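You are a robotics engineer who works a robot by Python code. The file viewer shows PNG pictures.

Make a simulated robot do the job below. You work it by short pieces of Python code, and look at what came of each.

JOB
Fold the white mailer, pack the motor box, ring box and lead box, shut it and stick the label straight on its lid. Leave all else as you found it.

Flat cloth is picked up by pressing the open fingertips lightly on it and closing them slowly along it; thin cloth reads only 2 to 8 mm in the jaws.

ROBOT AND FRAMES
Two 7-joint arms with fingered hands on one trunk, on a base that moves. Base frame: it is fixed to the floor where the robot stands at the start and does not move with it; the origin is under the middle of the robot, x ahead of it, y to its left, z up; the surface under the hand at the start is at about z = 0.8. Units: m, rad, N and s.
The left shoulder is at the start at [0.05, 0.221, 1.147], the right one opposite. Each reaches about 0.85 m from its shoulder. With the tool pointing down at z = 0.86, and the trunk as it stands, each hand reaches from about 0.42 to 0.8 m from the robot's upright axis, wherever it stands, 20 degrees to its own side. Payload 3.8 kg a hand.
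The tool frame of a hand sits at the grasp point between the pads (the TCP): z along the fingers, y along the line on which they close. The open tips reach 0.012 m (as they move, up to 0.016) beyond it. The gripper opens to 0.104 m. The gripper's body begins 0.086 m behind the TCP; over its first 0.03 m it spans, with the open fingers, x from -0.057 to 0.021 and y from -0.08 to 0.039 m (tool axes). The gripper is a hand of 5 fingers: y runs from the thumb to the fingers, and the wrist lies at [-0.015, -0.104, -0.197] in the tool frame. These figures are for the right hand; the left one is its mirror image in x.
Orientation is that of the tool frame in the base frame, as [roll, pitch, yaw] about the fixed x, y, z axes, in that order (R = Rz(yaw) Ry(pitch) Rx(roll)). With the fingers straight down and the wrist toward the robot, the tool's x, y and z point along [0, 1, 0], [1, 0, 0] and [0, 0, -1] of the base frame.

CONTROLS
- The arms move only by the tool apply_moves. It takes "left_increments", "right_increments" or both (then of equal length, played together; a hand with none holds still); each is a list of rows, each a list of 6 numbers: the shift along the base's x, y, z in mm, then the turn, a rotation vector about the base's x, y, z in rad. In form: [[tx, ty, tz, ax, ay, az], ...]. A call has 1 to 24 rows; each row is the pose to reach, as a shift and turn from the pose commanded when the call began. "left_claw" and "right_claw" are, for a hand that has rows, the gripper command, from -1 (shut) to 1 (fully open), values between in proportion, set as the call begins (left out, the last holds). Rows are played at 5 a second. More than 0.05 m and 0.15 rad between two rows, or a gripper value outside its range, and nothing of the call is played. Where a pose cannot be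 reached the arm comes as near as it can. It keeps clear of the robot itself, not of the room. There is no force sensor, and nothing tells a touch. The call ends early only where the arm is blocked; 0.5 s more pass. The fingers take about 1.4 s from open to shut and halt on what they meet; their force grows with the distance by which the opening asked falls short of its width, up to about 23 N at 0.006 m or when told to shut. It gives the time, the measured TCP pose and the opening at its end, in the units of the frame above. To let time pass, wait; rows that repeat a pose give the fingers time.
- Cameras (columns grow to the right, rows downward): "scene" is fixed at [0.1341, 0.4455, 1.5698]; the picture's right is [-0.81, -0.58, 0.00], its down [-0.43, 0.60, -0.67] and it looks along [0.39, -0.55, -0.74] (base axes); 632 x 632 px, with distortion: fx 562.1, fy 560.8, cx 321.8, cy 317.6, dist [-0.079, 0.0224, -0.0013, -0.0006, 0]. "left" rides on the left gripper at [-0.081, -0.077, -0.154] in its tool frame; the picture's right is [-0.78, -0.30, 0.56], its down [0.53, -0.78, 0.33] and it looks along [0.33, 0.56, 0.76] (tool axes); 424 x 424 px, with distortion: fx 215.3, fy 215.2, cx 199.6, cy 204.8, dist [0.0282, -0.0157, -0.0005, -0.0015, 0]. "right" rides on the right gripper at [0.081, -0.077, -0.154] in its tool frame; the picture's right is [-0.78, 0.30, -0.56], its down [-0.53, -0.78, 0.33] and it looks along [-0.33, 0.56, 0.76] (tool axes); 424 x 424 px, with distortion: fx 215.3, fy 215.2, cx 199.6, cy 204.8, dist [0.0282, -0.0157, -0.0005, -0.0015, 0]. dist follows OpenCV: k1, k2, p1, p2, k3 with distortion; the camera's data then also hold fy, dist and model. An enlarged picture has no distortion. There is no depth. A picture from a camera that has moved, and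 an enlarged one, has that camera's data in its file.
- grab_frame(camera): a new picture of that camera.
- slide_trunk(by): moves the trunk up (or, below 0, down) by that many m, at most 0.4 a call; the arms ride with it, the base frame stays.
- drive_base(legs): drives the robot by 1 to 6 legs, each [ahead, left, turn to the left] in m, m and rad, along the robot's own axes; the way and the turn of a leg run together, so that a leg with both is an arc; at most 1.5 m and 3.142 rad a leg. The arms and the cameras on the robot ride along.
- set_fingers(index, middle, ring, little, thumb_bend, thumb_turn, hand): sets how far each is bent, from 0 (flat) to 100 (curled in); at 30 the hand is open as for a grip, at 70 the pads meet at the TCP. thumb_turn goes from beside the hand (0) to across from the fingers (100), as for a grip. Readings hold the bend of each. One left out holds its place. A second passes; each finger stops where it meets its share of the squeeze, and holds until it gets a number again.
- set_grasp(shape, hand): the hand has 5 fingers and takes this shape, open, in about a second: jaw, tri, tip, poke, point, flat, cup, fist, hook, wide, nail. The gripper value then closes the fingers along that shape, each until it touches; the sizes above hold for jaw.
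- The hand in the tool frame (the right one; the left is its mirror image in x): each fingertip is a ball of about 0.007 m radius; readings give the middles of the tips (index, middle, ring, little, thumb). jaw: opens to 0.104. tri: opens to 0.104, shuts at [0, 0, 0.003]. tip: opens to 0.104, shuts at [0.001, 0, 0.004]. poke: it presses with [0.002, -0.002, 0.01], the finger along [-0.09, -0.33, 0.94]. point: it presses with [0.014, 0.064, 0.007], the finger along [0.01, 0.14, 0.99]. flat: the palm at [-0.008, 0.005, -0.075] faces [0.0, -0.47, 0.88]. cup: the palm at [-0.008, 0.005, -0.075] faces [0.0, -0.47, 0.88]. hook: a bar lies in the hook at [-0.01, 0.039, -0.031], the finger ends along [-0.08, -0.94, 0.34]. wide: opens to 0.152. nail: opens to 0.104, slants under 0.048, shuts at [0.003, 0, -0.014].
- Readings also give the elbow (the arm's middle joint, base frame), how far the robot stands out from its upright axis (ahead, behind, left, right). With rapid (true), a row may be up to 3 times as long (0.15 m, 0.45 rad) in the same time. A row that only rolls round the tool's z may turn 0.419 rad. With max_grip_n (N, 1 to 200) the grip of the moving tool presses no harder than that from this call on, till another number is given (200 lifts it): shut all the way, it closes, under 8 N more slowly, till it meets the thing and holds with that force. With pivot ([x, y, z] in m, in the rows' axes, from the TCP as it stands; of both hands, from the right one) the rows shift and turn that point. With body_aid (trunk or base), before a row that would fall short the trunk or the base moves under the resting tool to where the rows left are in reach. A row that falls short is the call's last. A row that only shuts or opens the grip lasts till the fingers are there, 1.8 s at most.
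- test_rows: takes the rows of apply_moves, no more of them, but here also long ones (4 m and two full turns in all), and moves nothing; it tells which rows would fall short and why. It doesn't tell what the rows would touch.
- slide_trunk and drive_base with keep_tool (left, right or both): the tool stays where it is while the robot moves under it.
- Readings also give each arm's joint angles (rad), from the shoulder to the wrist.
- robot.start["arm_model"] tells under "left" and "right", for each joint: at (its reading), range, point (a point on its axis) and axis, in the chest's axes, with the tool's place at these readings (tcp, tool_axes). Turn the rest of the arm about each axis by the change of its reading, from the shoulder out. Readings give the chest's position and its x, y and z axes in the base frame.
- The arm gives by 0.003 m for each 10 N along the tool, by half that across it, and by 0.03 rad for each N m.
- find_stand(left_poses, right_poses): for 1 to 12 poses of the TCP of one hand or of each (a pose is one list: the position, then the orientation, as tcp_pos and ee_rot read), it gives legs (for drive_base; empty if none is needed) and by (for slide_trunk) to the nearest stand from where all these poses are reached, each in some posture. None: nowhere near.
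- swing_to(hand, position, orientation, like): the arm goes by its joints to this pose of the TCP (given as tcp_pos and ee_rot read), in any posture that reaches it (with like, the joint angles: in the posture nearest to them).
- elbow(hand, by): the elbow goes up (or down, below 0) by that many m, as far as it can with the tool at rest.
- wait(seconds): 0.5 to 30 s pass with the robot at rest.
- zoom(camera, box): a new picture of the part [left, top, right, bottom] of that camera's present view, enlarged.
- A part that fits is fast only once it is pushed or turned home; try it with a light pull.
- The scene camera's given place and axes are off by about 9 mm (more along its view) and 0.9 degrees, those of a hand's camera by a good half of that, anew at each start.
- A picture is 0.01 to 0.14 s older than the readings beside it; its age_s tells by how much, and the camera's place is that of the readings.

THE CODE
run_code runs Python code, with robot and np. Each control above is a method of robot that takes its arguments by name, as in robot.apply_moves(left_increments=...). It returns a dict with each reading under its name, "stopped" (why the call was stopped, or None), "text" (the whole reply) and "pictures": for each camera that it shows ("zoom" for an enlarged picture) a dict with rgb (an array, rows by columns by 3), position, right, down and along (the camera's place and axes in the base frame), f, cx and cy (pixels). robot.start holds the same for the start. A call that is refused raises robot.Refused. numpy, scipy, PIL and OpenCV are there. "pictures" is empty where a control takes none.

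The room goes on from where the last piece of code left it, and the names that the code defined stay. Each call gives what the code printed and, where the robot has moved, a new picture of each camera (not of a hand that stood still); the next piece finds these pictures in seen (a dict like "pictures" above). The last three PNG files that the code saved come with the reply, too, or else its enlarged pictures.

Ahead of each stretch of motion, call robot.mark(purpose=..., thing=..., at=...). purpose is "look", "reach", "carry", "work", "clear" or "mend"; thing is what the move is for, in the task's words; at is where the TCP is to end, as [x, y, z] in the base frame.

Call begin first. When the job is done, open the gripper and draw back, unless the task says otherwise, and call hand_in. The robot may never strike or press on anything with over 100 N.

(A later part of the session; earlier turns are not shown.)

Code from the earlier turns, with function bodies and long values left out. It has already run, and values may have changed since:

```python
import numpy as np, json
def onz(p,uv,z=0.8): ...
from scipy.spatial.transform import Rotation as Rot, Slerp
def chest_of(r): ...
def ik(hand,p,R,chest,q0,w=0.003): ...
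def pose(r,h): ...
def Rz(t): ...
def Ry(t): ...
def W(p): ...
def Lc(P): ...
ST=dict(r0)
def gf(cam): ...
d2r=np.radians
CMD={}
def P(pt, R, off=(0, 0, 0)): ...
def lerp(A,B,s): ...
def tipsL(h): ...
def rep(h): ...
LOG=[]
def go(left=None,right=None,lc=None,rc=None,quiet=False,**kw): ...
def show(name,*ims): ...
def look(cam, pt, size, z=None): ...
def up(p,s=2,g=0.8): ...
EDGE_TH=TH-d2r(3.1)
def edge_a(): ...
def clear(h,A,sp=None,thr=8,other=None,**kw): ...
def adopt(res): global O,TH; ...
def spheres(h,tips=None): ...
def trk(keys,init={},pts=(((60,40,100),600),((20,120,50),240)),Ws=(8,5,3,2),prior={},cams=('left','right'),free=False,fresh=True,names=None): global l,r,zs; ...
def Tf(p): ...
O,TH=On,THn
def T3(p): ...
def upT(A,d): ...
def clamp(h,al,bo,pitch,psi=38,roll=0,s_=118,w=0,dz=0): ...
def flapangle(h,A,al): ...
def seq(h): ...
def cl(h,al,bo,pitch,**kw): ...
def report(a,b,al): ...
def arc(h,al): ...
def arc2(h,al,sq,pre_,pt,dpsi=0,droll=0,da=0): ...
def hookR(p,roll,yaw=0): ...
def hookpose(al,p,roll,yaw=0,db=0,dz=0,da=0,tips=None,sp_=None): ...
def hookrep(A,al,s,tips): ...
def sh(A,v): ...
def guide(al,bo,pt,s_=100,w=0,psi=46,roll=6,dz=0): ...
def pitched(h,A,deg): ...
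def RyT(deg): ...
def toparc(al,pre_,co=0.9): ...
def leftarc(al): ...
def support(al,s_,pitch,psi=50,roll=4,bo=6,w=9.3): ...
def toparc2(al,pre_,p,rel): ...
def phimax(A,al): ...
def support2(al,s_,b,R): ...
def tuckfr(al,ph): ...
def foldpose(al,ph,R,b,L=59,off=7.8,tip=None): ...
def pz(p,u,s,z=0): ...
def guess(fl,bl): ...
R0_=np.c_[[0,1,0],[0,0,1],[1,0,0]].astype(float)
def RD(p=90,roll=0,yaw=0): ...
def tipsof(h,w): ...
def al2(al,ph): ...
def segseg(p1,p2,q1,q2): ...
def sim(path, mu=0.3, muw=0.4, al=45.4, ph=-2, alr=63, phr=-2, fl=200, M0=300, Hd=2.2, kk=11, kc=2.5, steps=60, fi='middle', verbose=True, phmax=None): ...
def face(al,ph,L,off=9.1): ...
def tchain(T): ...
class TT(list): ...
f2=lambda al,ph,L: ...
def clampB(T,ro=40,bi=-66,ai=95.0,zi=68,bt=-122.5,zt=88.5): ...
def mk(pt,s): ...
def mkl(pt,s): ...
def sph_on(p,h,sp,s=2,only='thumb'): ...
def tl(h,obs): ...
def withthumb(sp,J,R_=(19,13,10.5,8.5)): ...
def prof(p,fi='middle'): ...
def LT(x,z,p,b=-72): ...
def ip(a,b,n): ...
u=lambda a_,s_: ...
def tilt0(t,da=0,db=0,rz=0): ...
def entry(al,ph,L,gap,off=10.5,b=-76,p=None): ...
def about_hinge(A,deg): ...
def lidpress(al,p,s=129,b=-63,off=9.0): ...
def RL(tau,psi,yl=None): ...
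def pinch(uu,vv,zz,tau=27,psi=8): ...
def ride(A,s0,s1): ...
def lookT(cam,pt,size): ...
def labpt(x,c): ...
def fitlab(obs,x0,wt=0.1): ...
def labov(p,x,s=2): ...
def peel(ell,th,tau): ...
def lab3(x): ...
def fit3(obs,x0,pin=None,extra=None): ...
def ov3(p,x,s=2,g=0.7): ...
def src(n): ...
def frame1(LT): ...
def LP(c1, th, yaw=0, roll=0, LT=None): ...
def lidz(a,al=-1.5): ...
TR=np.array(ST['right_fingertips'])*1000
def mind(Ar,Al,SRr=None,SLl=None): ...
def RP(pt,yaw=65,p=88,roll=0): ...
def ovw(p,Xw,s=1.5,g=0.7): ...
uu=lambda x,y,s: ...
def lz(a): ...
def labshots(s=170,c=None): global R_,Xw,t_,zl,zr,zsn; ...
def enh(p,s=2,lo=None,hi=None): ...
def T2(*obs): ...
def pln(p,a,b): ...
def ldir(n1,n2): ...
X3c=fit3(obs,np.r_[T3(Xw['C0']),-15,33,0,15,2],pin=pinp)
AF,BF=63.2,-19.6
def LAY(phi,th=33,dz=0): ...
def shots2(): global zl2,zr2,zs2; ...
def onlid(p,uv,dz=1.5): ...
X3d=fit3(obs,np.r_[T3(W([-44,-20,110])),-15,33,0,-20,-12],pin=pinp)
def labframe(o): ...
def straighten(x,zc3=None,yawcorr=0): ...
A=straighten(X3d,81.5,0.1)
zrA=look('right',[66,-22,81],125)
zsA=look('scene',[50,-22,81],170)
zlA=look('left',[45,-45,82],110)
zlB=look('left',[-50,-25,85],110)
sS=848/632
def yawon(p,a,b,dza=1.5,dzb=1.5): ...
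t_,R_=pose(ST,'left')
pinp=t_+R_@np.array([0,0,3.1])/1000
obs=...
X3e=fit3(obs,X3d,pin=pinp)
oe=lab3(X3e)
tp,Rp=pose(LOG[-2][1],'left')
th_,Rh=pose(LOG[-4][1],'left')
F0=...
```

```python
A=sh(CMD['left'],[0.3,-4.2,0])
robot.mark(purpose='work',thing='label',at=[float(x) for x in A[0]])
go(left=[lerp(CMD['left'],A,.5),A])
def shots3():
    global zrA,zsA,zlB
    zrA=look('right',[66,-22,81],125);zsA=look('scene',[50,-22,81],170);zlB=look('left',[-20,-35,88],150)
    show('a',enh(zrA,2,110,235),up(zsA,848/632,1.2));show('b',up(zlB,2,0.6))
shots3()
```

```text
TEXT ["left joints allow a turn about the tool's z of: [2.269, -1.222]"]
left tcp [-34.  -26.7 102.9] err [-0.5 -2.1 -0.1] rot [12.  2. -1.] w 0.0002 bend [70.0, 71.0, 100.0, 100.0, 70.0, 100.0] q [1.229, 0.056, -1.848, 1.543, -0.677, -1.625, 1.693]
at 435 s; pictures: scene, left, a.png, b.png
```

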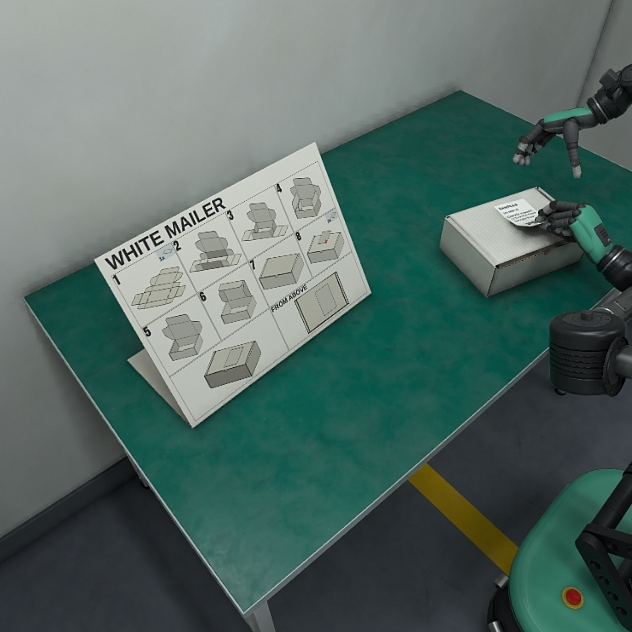

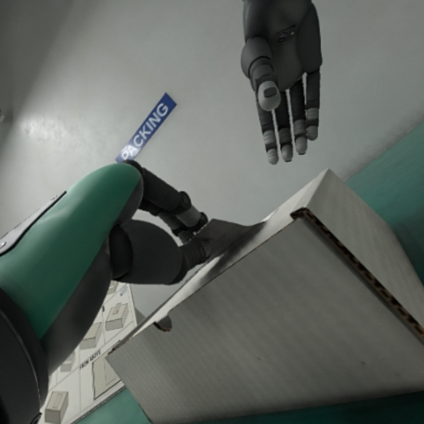

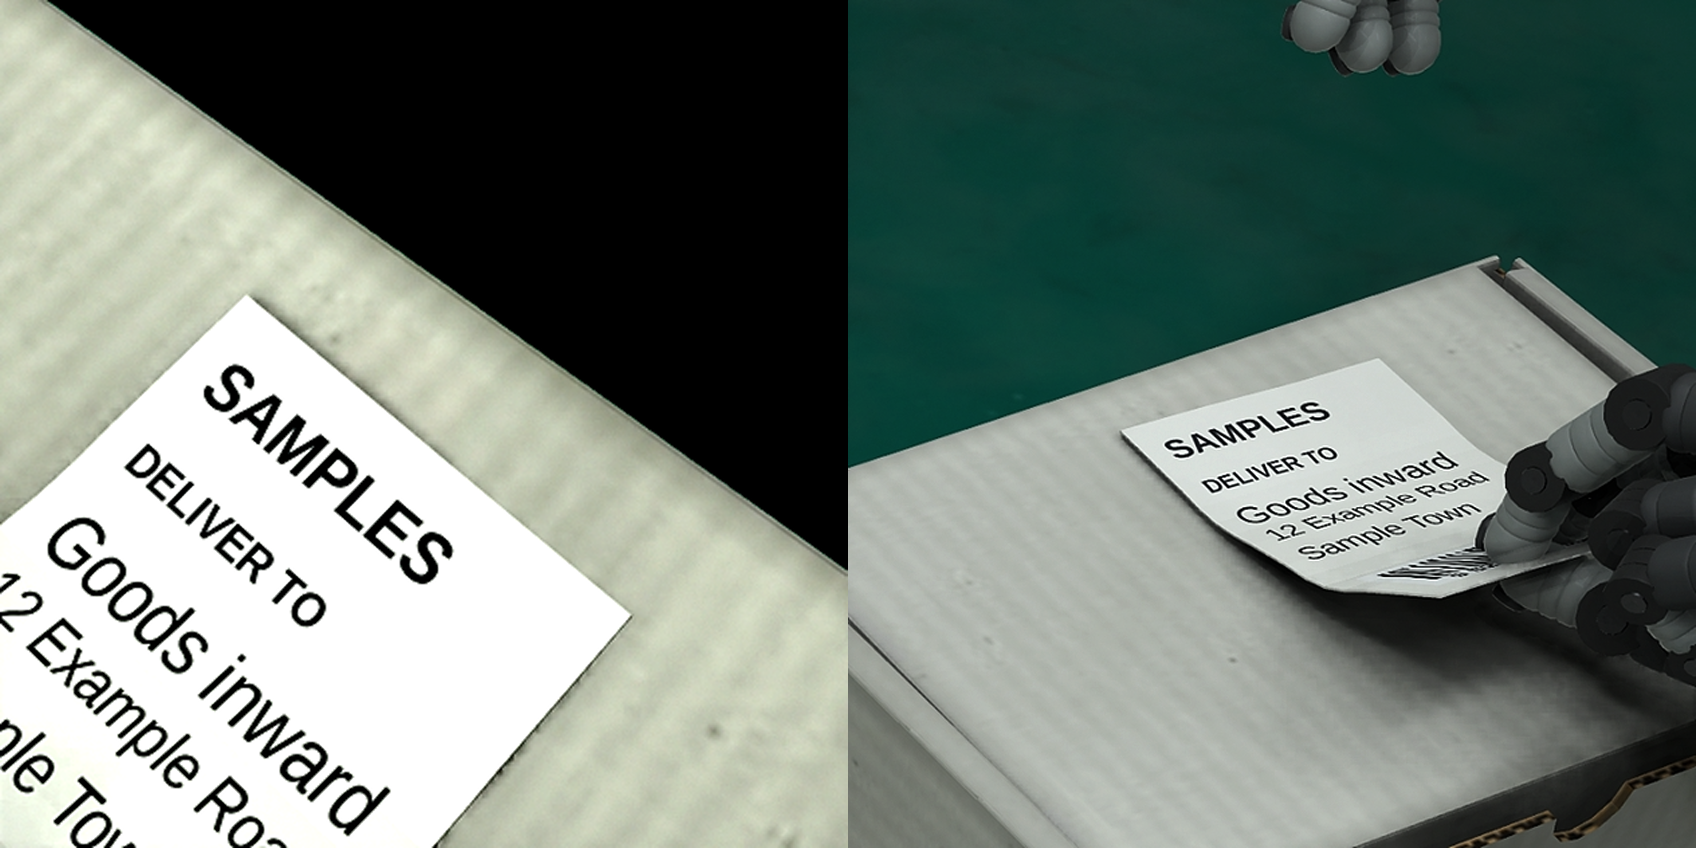

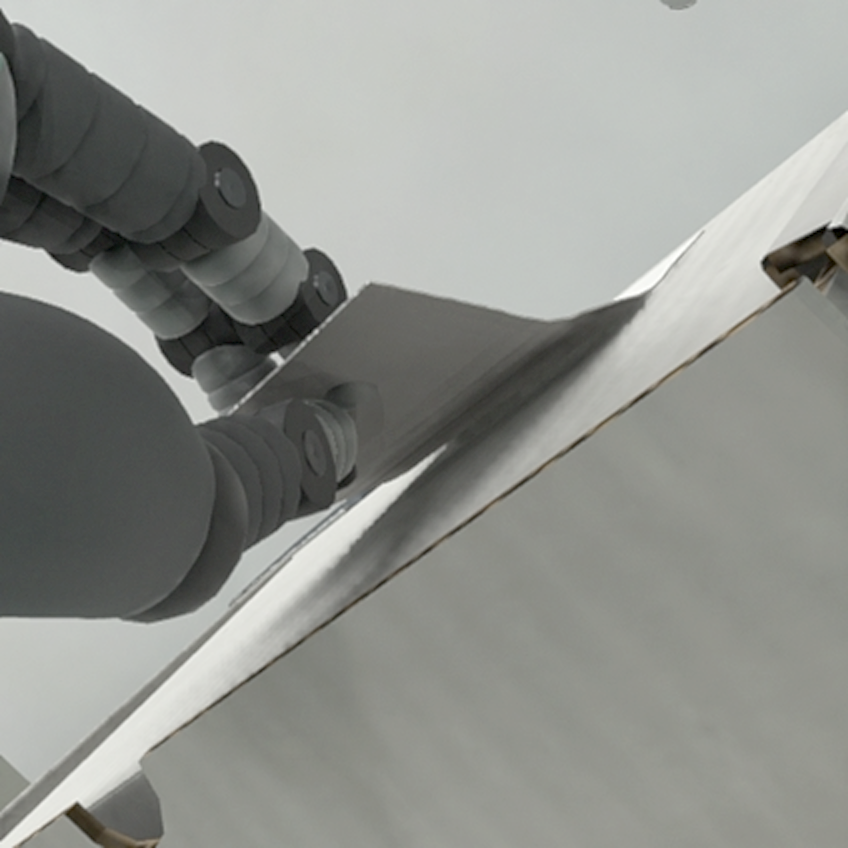

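```python
A0=CMD['left']
d=np.array([-np.cos(d2r(28)),-0.12,np.sin(d2r(28))])
pth=[A0,sh(A0,[0,0,1]),sh(A0,d*7+[0,0,1]),sh(A0,d*17+[0,0,1]),sh(A0,d*30+[0,0,1]),sh(A0,d*45+[0,0,2]),sh(A0,d*60+[0,0,5])]
SLo=spheres('left')
for A in pth: print(Lc(A[0]).round(0),clear('left',upT(A,0) if False else A,thr=14,lid=97.2))
robot.mark(purpose='clear',thing='label',at=[float(x) for x in pth[-1][0]])
go(left=pth,lc=-0.8)
zrB=look('right',[10,-22,81],200);zsB=look('scene',[5,-22,81],220);zlB=look('left',[0,-25,85],170)
show('a',up(zrB,2,1.3),up(zsB,848/632,1.2));show('b',up(zlB,2,0.8))
```

```text
[-33. -25. 103.] ['f:thumb1 8', 'lid:thumb2 9', 'tuck:thumb1 13']
[-33. -25. 104.] ['f:thumb1 9', 'lid:thumb2 10']
[-40. -25. 107.] ['f:thumb1 11']
[-49. -27. 112.] []
[-60. -28. 118.] []
[-73. -30. 126.] []
[-86. -32. 136.] []
TEXT ["left joints allow a turn about the tool's z of: [4.189, -1.047]"]
left tcp [-88.  -33.8 136.4] err [-1.5 -2.   0.3] rot [11.  5. -0.] w 0.0113 bend [66.0, 66.0, 95.0, 96.0, 65.0, 100.0] q [1.122, 0.138, -1.749, 1.792, -0.806, -1.7, 1.487]
at 437 s; pictures: scene, left, a.png, b.png
```

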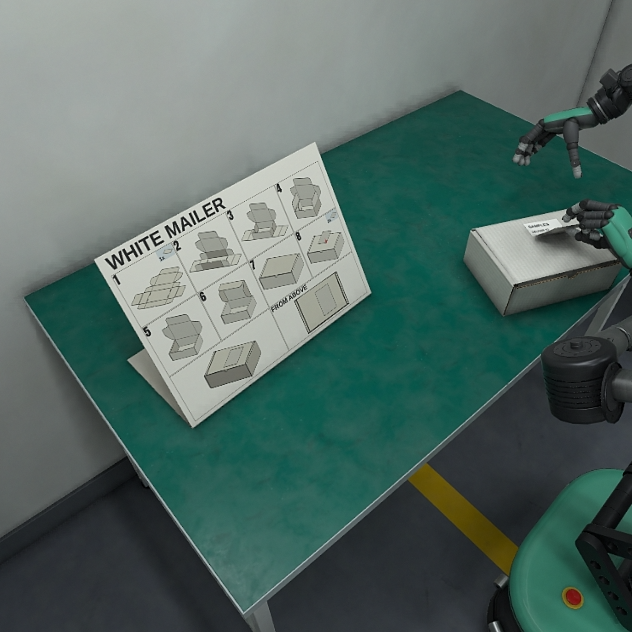

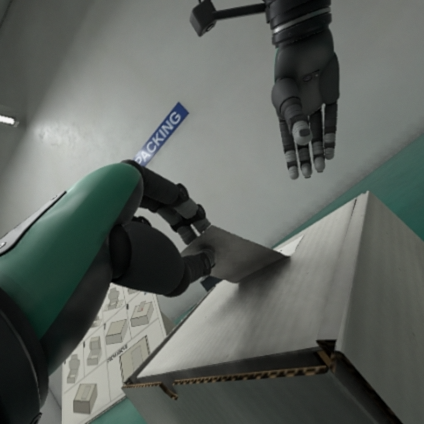

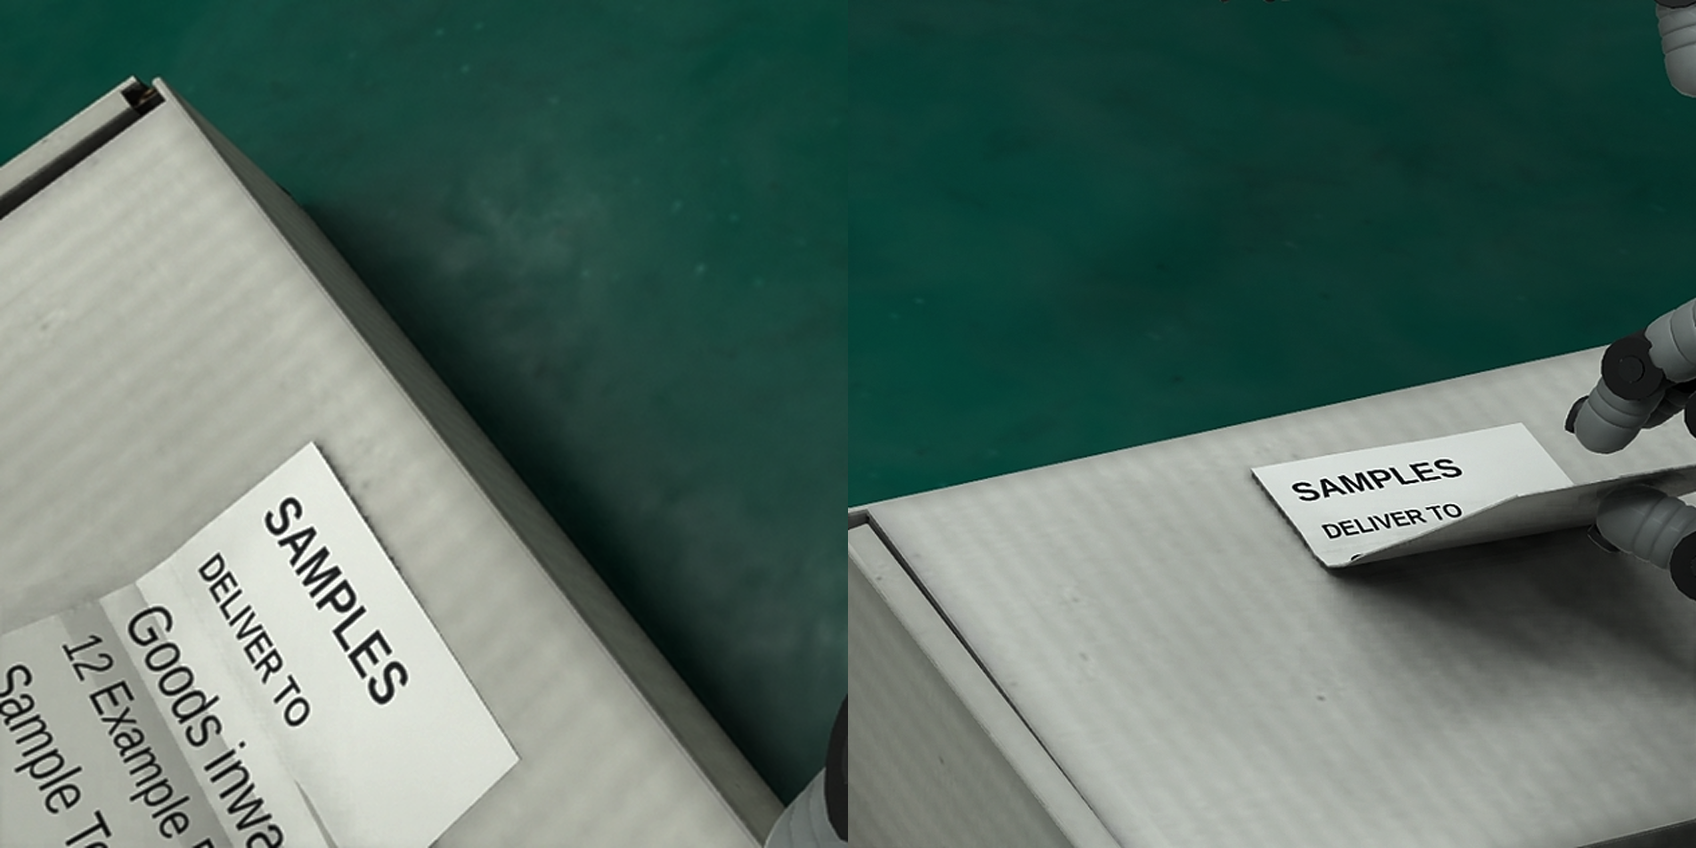

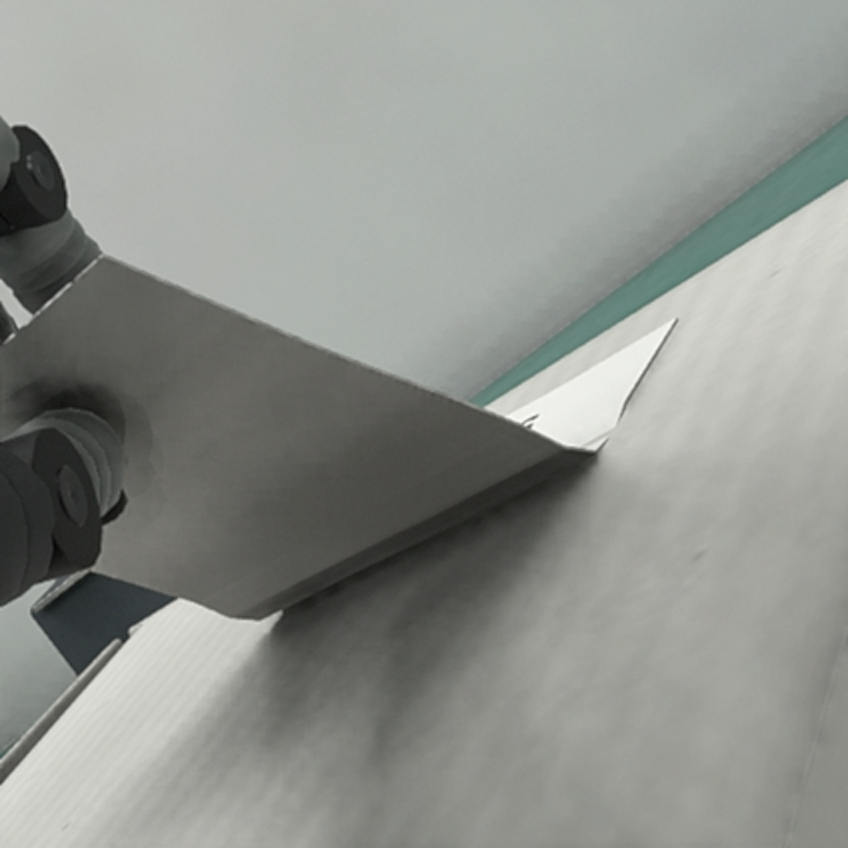

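```python
zs0=look('scene',[-60,-10,50],420);r0=gf('right');l0=gf('left')
show('a',up(zs0,1.5,1.0));show('b',up(r0,2,1.0),up(l0,2,0.8))
print(edge_a())
```

```text
-198.5544514525826
at 437 s; pictures: a.png, b.png
```

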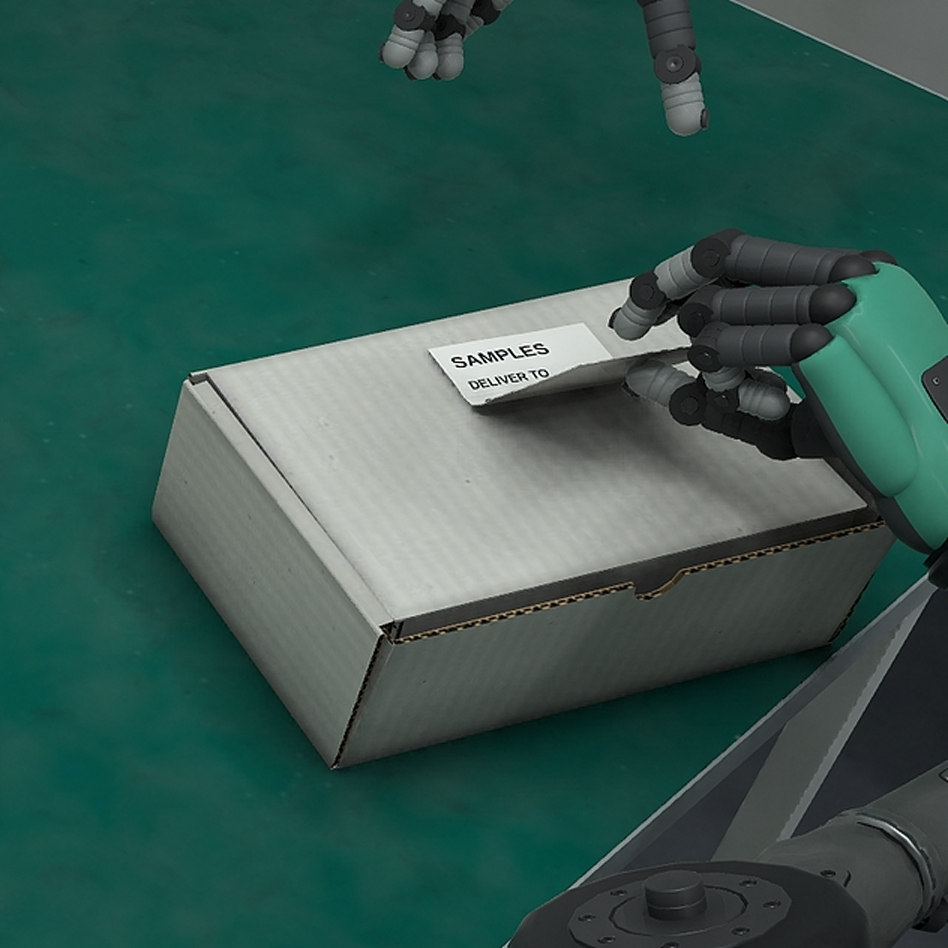

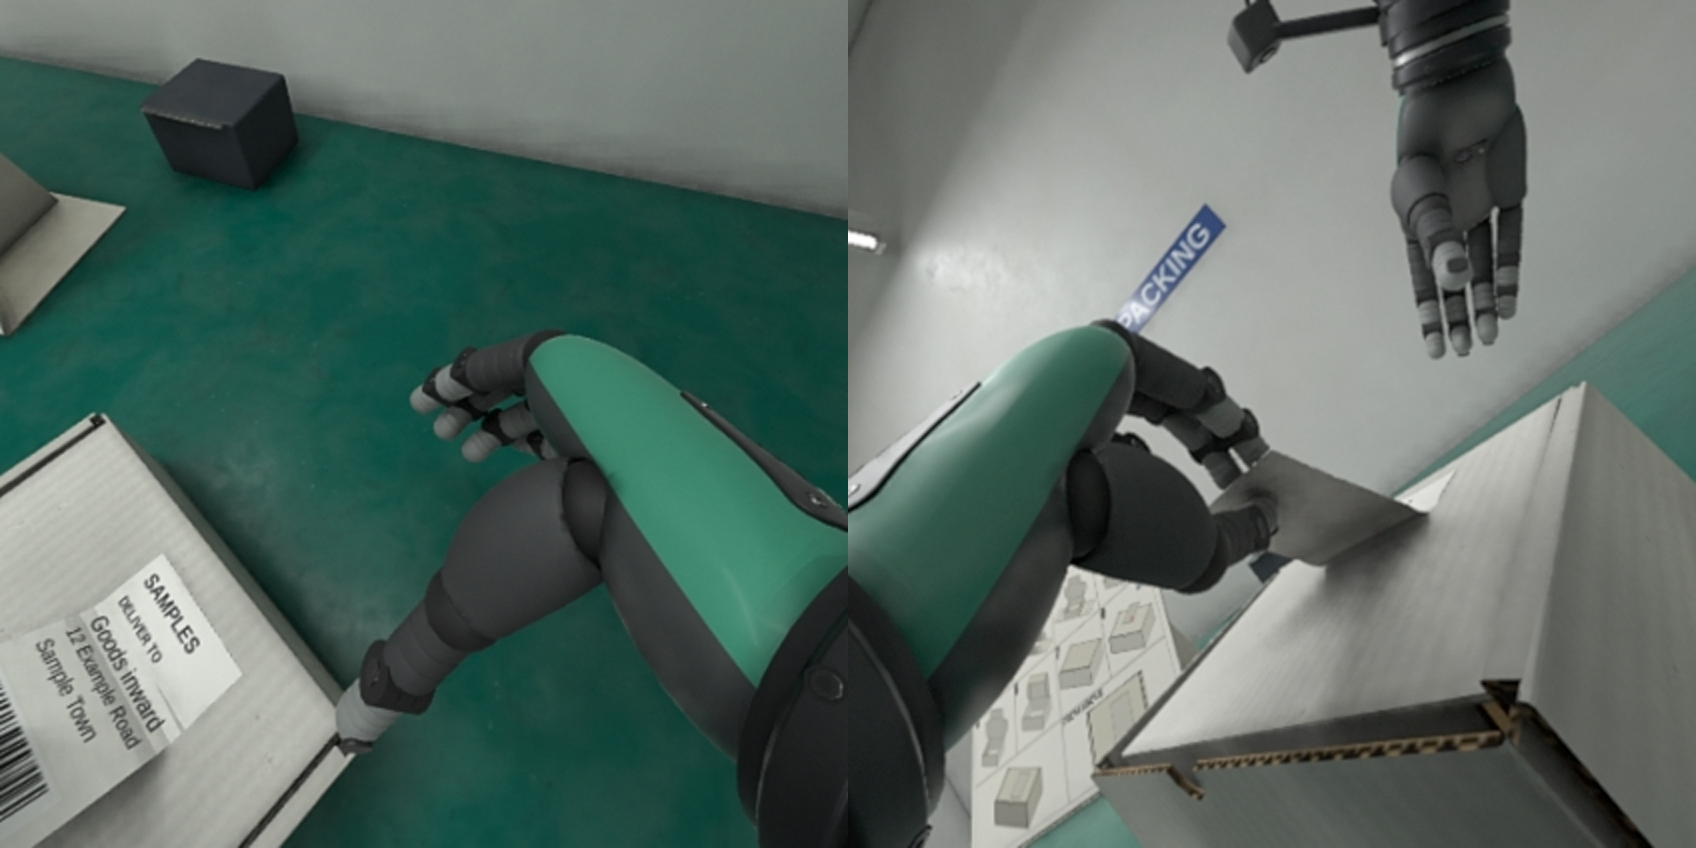

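```python
FL=Lc(onz(zs0,np.array(uu(335,768,1.5)),O[2])[0]);FR=Lc(onz(zs0,np.array(uu(830,645,1.5)),O[2])[0]);BL=Lc(onz(zs0,np.array(uu(153,520,1.5)),O[2])[0])
print(FL,FR,BL);d=FL-FR;rz=np.degrees(-np.arctan2(d[0],d[1]));c=(FR+BL)/2;print(rz,c)
res=trk(['lid','k'],init=dict(da=c[0],db=c[1],rz=rz),pts=(((-60,-10,50),420),((-60,100,50),220)),Ws=(12,8,5,3,2),free=True)
print(res)
```

```text
[-133.005  117.338    0.   ] [-167.707 -119.899    0.   ] [24.348 96.784  0.   ]
-8.322076629061895 [-71.68  -11.558   0.   ]
{'da': -72.0, 'db': -11.5, 'dz': 1.7, 'rx': 0.0, 'ry': -0.5, 'rz': -7.8, 'lid': 97.3, 'k': 84.9} off [-1.7  0.7  0.6  1.   1.3  1.3] n 141 med 0.18 inl 0.99
{'da': -72.0, 'db': -11.5, 'dz': 1.7, 'rx': 0.0, 'ry': -0.5, 'rz': -7.8, 'lid': 97.3, 'k': 84.9}
at 437 s; pictures: a.png, b.png
```

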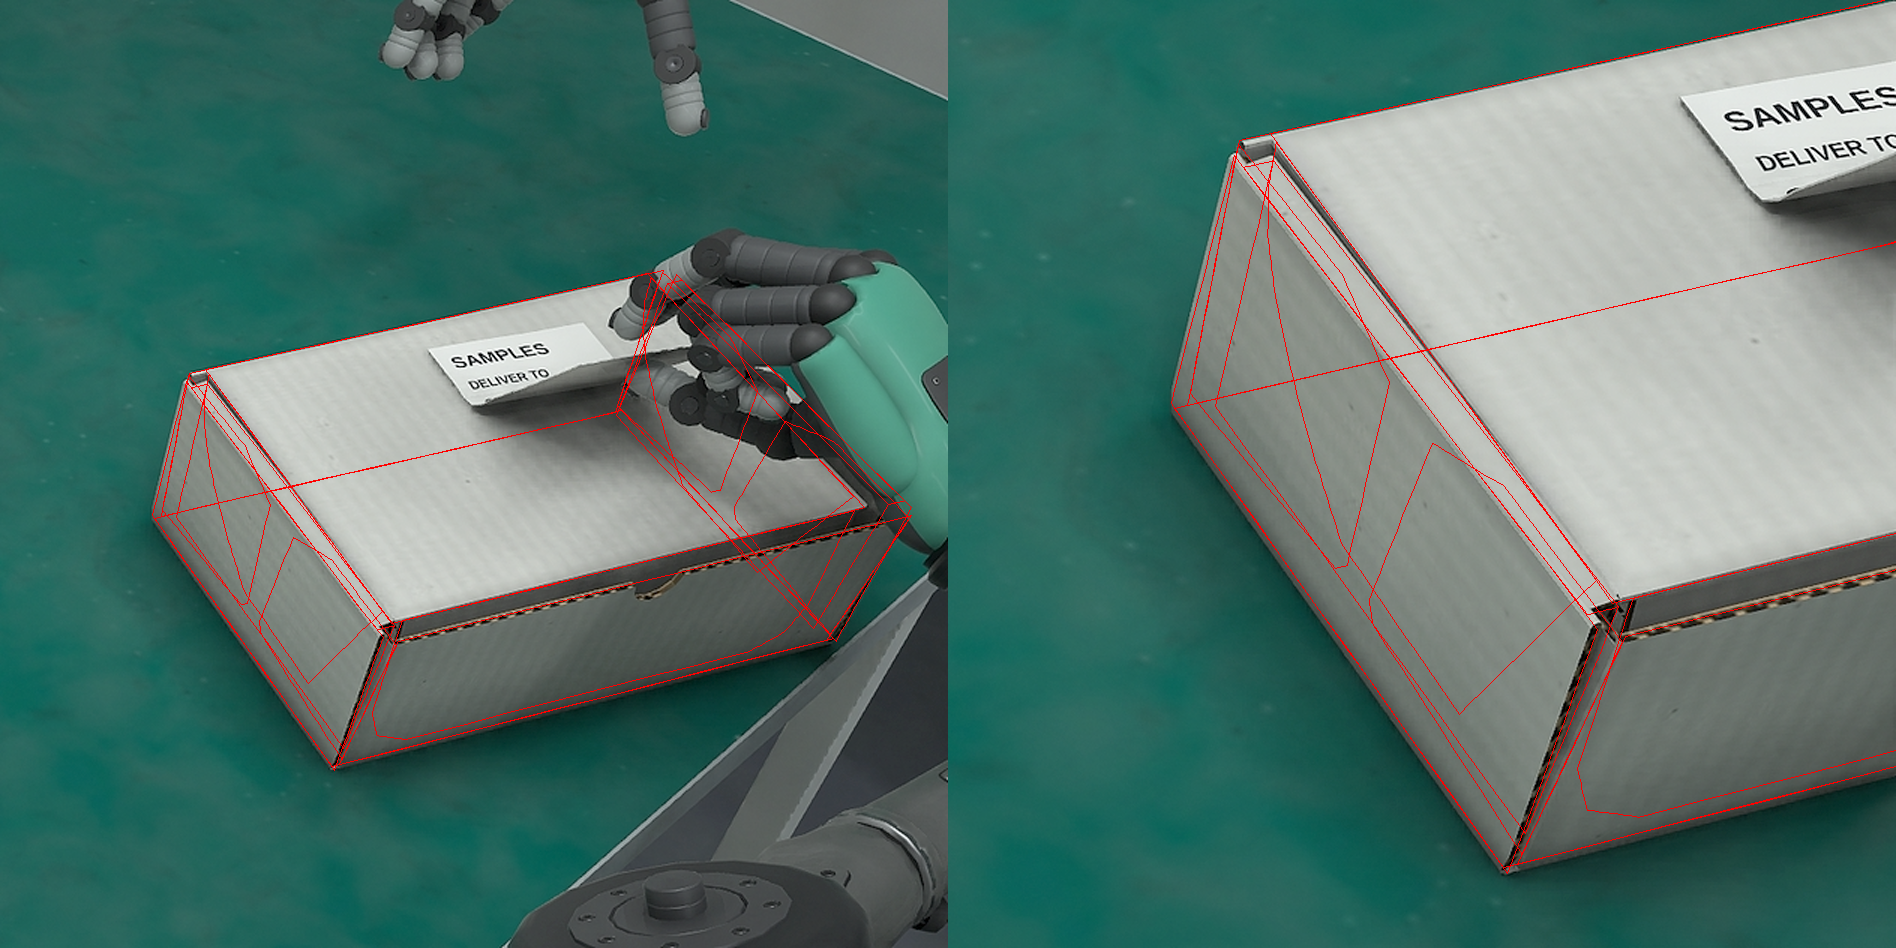

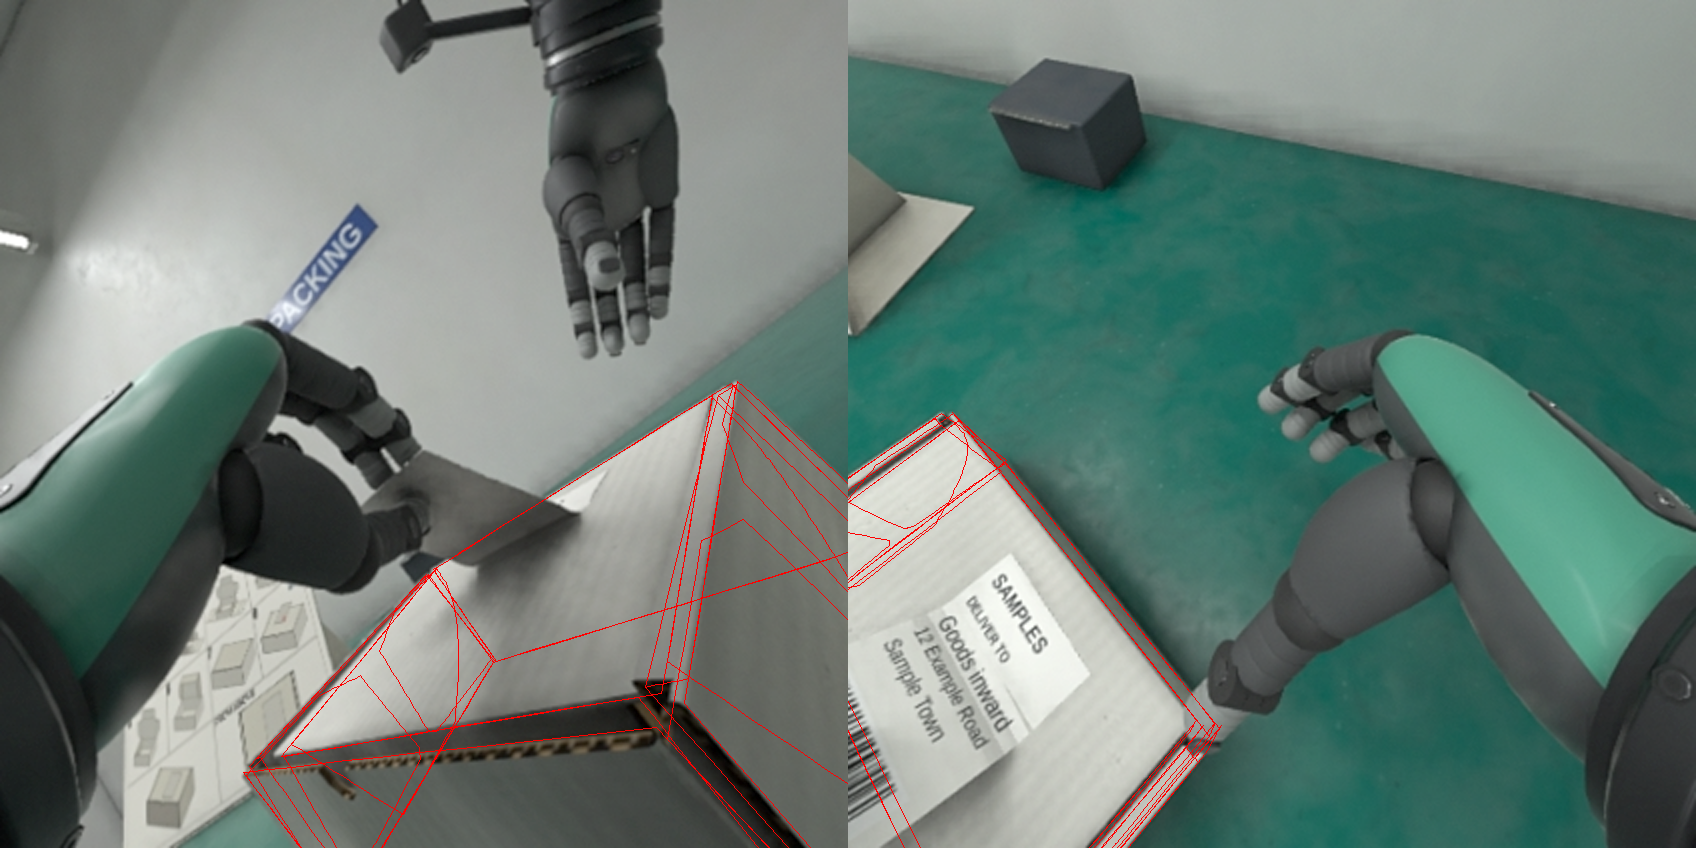

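```python
res2=trk(['lid','k'],init=dict(da=-72,db=-11.5,rz=-7.8),pts=(((-60,-10,50),420),((-60,100,50),220)),Ws=(5,3,2),free=False,fresh=False)
adopt(res2)
print(Tf(O[:2]),np.degrees(TH-EDGE_TH))
zrB=look('right',[20,-22,95],220);zsB=look('scene',[10,-22,95],170);zlB=look('left',[0,-25,105],170)
show('a',up(zrB,2,1.3),up(zsB,848/632,1.2));show('b',up(zlB,2,0.8))
print(tipsL('left').round(1));rep('left');rep('right')
```

```text
{'da': -72.0, 'db': -12.0, 'dz': 0.0, 'rx': 0.0, 'ry': 0.0, 'rz': -7.9, 'lid': 96.8, 'k': 85.3} off [-1.8  1.3  1.  -1.1 -0.9 -0.8] n 138 med 0.22 inl 1.00
O [ 0.272 -0.458  0.799] TH -35.29 edge a -125.9
[125.924  35.476] -23.073572092299262
[[ -0.5 -28.8 144.7]
 [ -8.  -13.8 146.7]
 [-69.5 -25.9 157.8]
 [-80.2 -19.7 161.5]
 [-16.5 -23.2 123.8]]
left tcp [-12.8 -23.8 136.4] err [-1.2 -2.2  0.3] rot [10.  7. -0.] w 0.0113 bend [66.0, 66.0, 95.0, 96.0, 65.0, 100.0] q [1.122, 0.138, -1.749, 1.792, -0.806, -1.7, 1.487]
right tcp [166.  -71.9 138.4] err [ 0.3 -1.1 -2.2] rot [-6. -5. -3.] w 0.1151 bend [35.0, 39.0, 44.0, 36.0, 1.0, 98.0] q [-0.777, 2.471, 0.33, 1.421, 0.08, 0.471, 2.843]
at 437 s; pictures: a.png, b.png
```

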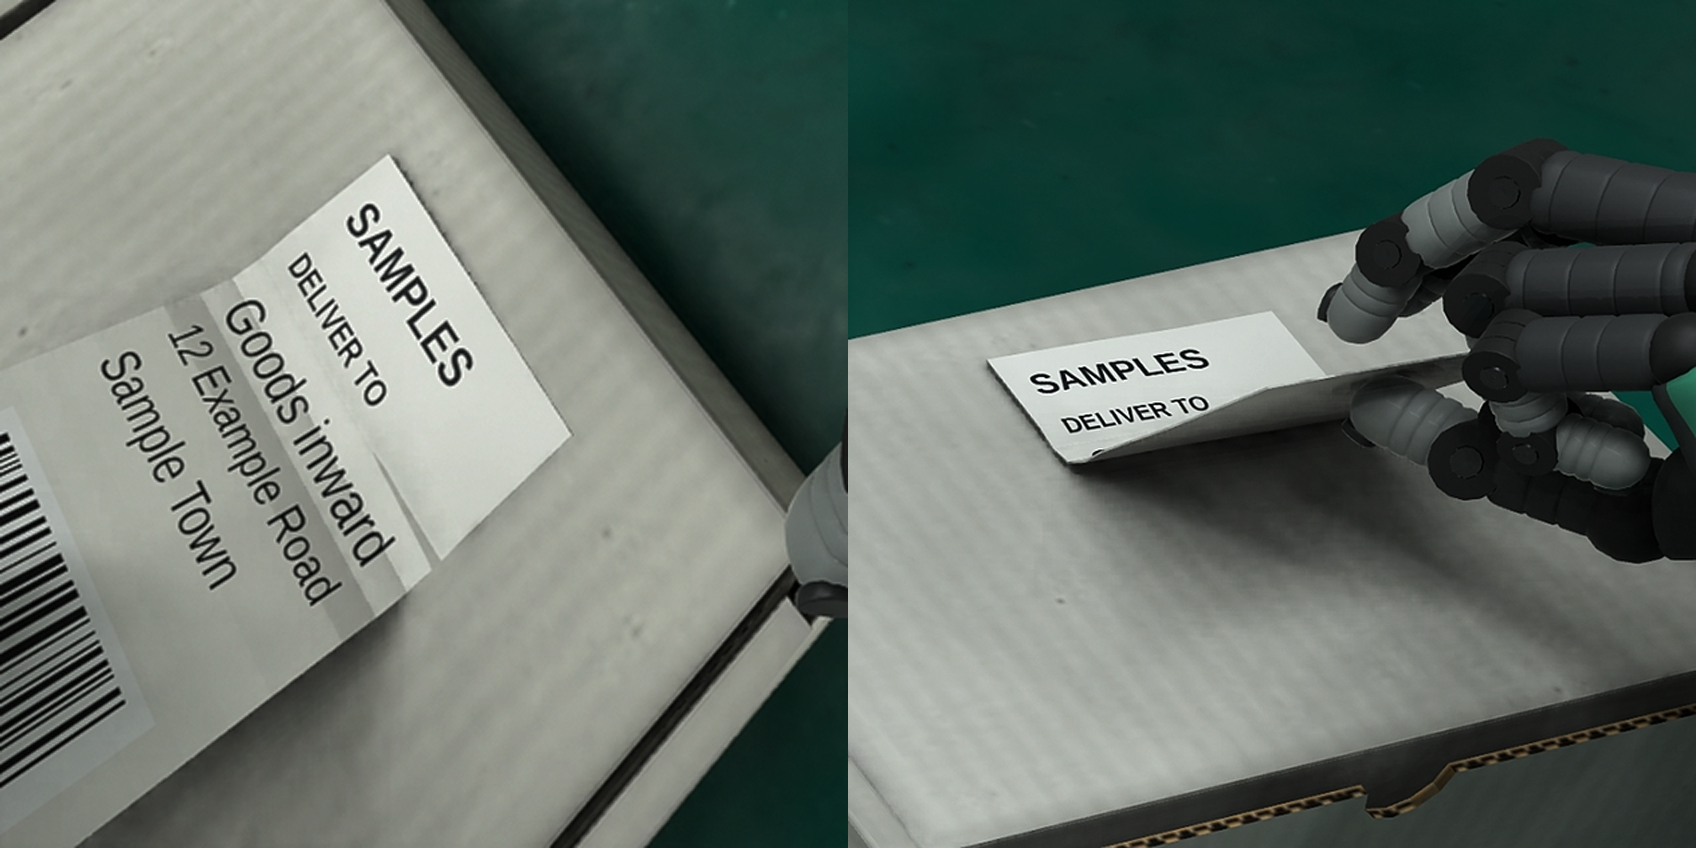

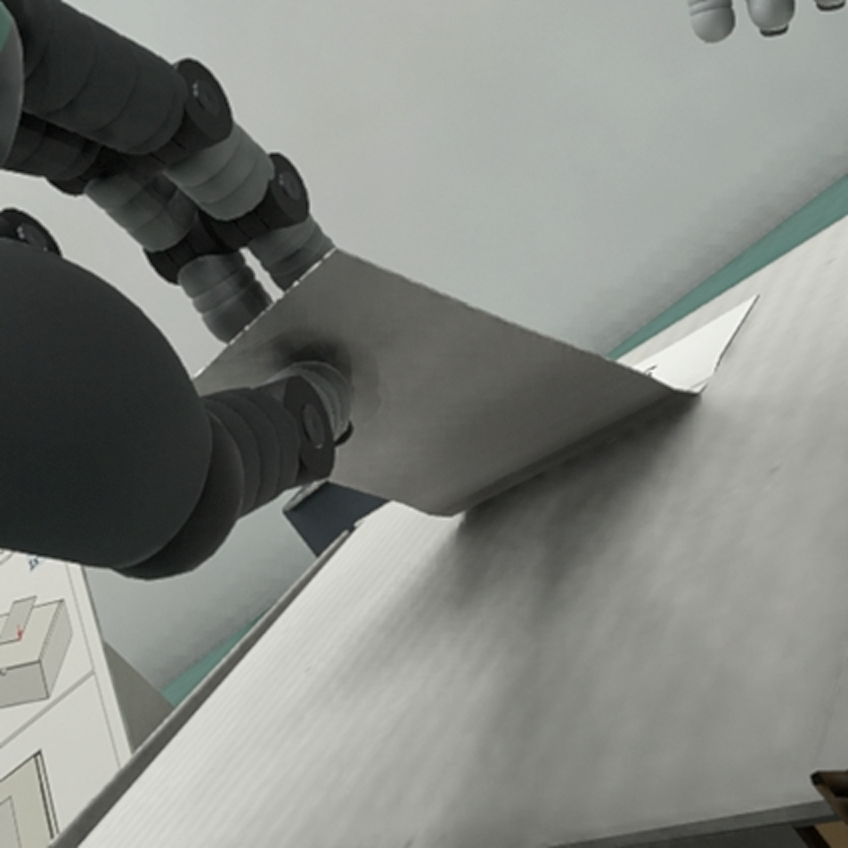

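```python
AL=-1.9
print(yawon(zrB,uu(391,154,2),uu(573,435,2),2.5,1.0),yawon(zrB,uu(387,0,2),uu(808,477,2),0,0))
obs=[(zrB,uu(391,154,2),'L3'),(zrB,uu(573,435,2),'R3'),(zsB,uu(139,360,sS),'L3'),(zsB,uu(422,311,sS),'R3'),(zsB,uu(410,387,sS),'L0'),(zlB,uu(337,249,2),'R0'),(zlB,uu(758,295,2),'R3')]
X3f=fit3(obs,np.r_[T3(W([-25,-20,138])),-25,47,0,0,-48]);of=lab3(X3f);print({k:Lc(v).round(1) for k,v in of.items()})
show('a',ovw(zrB,of,2,1.2),ovw(zlB,of,2,1.0))
t_,R_=pose(ST,'left');th=t_+R_@np.array(ST['left_fingertips'][4]);F=labframe(of);print('thumb in strip1 frame',((th-of['C1'])@F*1000).round(1))
```

```text
(array([65.6, 14.4, 82. ]), array([ 61.9, -61.3,  80.4]), np.float64(75.8), 'yaw', np.float64(-2.8)) (array([84.3, 49.5, 80.1]), array([  90.8, -101.1,   80.3]), np.float64(150.7), 'yaw', np.float64(2.47))
[ 98.4  24.5 139.5 -24.2  53.1   1.8  -2.8 -53.2] res [-0.3 -0.2  0.3  0.1 -0.3 -0.1  0.3  0.2 -0.1  0.2 -0.  -0.3  0.1 -0.  -0.1 -0.1]
{'L0': array([-19.3,  17.2, 140.3]), 'R0': array([-22.7, -58.9, 138.8]), 'C0': array([-21. , -20.8, 139.5]), 'L1': array([  3.5,  16.8, 109.9]), 'R1': array([  0. , -59.4, 108.4]), 'C1': array([  1.8, -21.3, 109.2]), 'L2': array([27.8, 16.2, 80.7]), 'R2': array([ 24.3, -59.9,  79.2]), 'C2': array([ 26. , -21.8,  80. ]), 'L3': array([65.6, 14.4, 82.6]), 'R3': array([ 62.2, -61.7,  81.2]), 'C3': array([ 63.9, -23.6,  81.9])}
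thumb in strip1 frame [-22.6  -2.5  -5.7]
at 437 s; pictures: a.png
```

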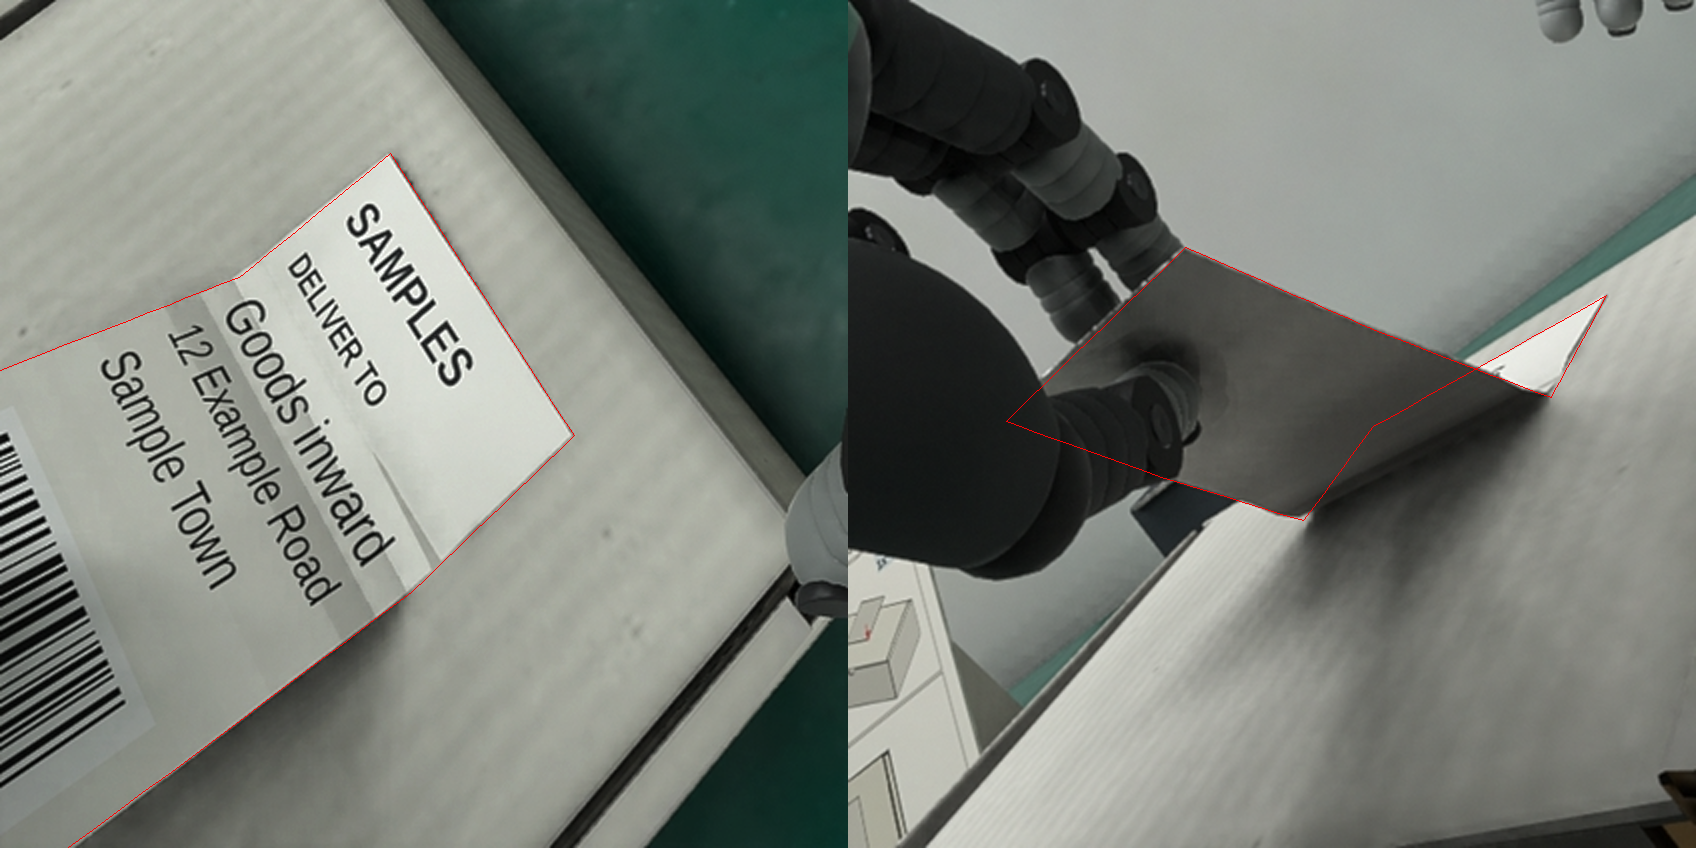

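```python
t_,R_=pose(ST,'left');THB=np.array(ST['left_fingertips'][4])*1000
err=Lc(t_)-Lc(CMD['left'][0])
C2=np.array([26.0,-21.8,80.0])
def thumbpt(t2,t1):
    c1=C2+38*np.array([-np.cos(d2r(t2)),0,np.sin(d2r(t2))]);x=np.array([np.cos(d2r(t1)),0,-np.sin(d2r(t1))]);z=np.array([np.sin(d2r(t1)),0,np.cos(d2r(t1))])
    p=c1-22.6*x-5.7*z;p[1]=-21.8-2.5+0.046*(26-p[0]);return p
print(thumbpt(50.3,53.1),Lc(t_+R_@THB/1000))
Rl0=CMD['left'][1]
def LH(t2,t1,dp): return sh(P(thumbpt(t2,t1),Rz(TH)@Ry(d2r(dp))@Rz(-TH)@Rl0,THB),-err*[0.6,0.8,0])
lp=[LH(*a) for a in((44,53,1),(36,52,2),(28,50,3),(20,48,4),(13,46,5),(7,44,6),(3,43,7),(1,42,7))]
SL=spheres('left')
for A in lp: print(Lc(A[0]+A[1]@THB/1000).round(1),clear('left',A,thr=12))
def RP(pt,yaw=73,p=88,roll=0):
    R=Rz(TH+d2r(yaw))@Ry(d2r(p))@Rz(d2r(roll))@R0_
    return P(pt,R,TR[:2].mean(0))
for yaw,p,roll in((73,88,0),(73,88,3),(80,88,0),(80,86,0),(85,86,0)):
    A=RP([22,-18,87],yaw,p,roll);q=np.array(ST['right_joint angles'])
    for s_ in np.linspace(0,1,9)[1:]:
        B=lerp(CMD['right'],A,s_);q,e=ik('right',B[0],B[1],chest_of(ST),q)
    print(yaw,p,roll,mind(A,lp[-1]),q.round(2),'e%.1f'%(e*1000),Lc(TR/1000@A[1].T+A[0]).round(1).tolist(),clear('right',A,thr=12))
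```

```text
[-16.401 -22.35  123.888] [-16.465 -23.215 123.8  ]
[-18.8 -20.4 121. ] []
[-22.4 -20.2 116.6] []
[-25.7 -20.1 111.5] []
[-28.3 -20.  106. ] []
[-30.1 -19.9 100.8] []
[-31.2 -19.8  96.2] ['lid:thumb2 10']
[-31.6 -19.8  93.2] ['lid:thumb2 7']
[-31.9 -19.8  91.5] ['f:thumb1 11', 'lid:thumb2 6']
73 88 0 (12, 'index1', 'indexT') [-0.54  2.52  0.25  2.06 -0.37  0.08  2.37] e0.0 [[14.7, -13.1, 87.2], [29.3, -22.9, 86.8], [43.4, -32.6, 90.9], [61.2, -28.7, 106.8], [-14.1, -138.9, 92.8]] ['lid:middleT 1']
73 88 3 (13, 'index1', 'indexT') [-0.57  2.47  0.27  2.03 -0.35  0.14  2.34] e0.0 [[14.7, -13.1, 87.7], [29.3, -22.9, 86.3], [43.6, -32.6, 89.6], [62.2, -28.9, 104.7], [-13.6, -139.1, 92.8]] ['lid:middleT 1']
80 88 0 (11, 'index1', 'indexT') [-0.6   2.43  0.31  1.99 -0.4   0.21  2.24] e0.0 [[14.2, -14.0, 87.2], [29.8, -22.0, 86.8], [45.0, -29.9, 90.9], [62.2, -23.8, 106.8], [0.9, -142.5, 92.8]] ['lid:middleT 1']
80 86 0 (11, 'index1', 'indexT') [-0.61  2.38  0.32  2.   -0.41  0.19  2.21] e0.0 [[14.2, -14.0, 87.3], [29.8, -22.0, 86.7], [45.0, -30.0, 90.6], [62.1, -24.5, 106.8], [0.8, -142.6, 88.4]] ['lid:middleT 1']
85 86 0 (10, 'index1', 'indexT') [-0.66  2.33  0.38  1.95 -0.43  0.29  2.13] e0.0 [[13.9, -14.7, 87.3], [30.1, -21.3, 86.7], [45.9, -27.9, 90.6], [62.5, -21.0, 106.8], [11.8, -143.9, 88.4]] ['lid:middleT 1']
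at 437 s; pictures: none, as the robot has not moved
```

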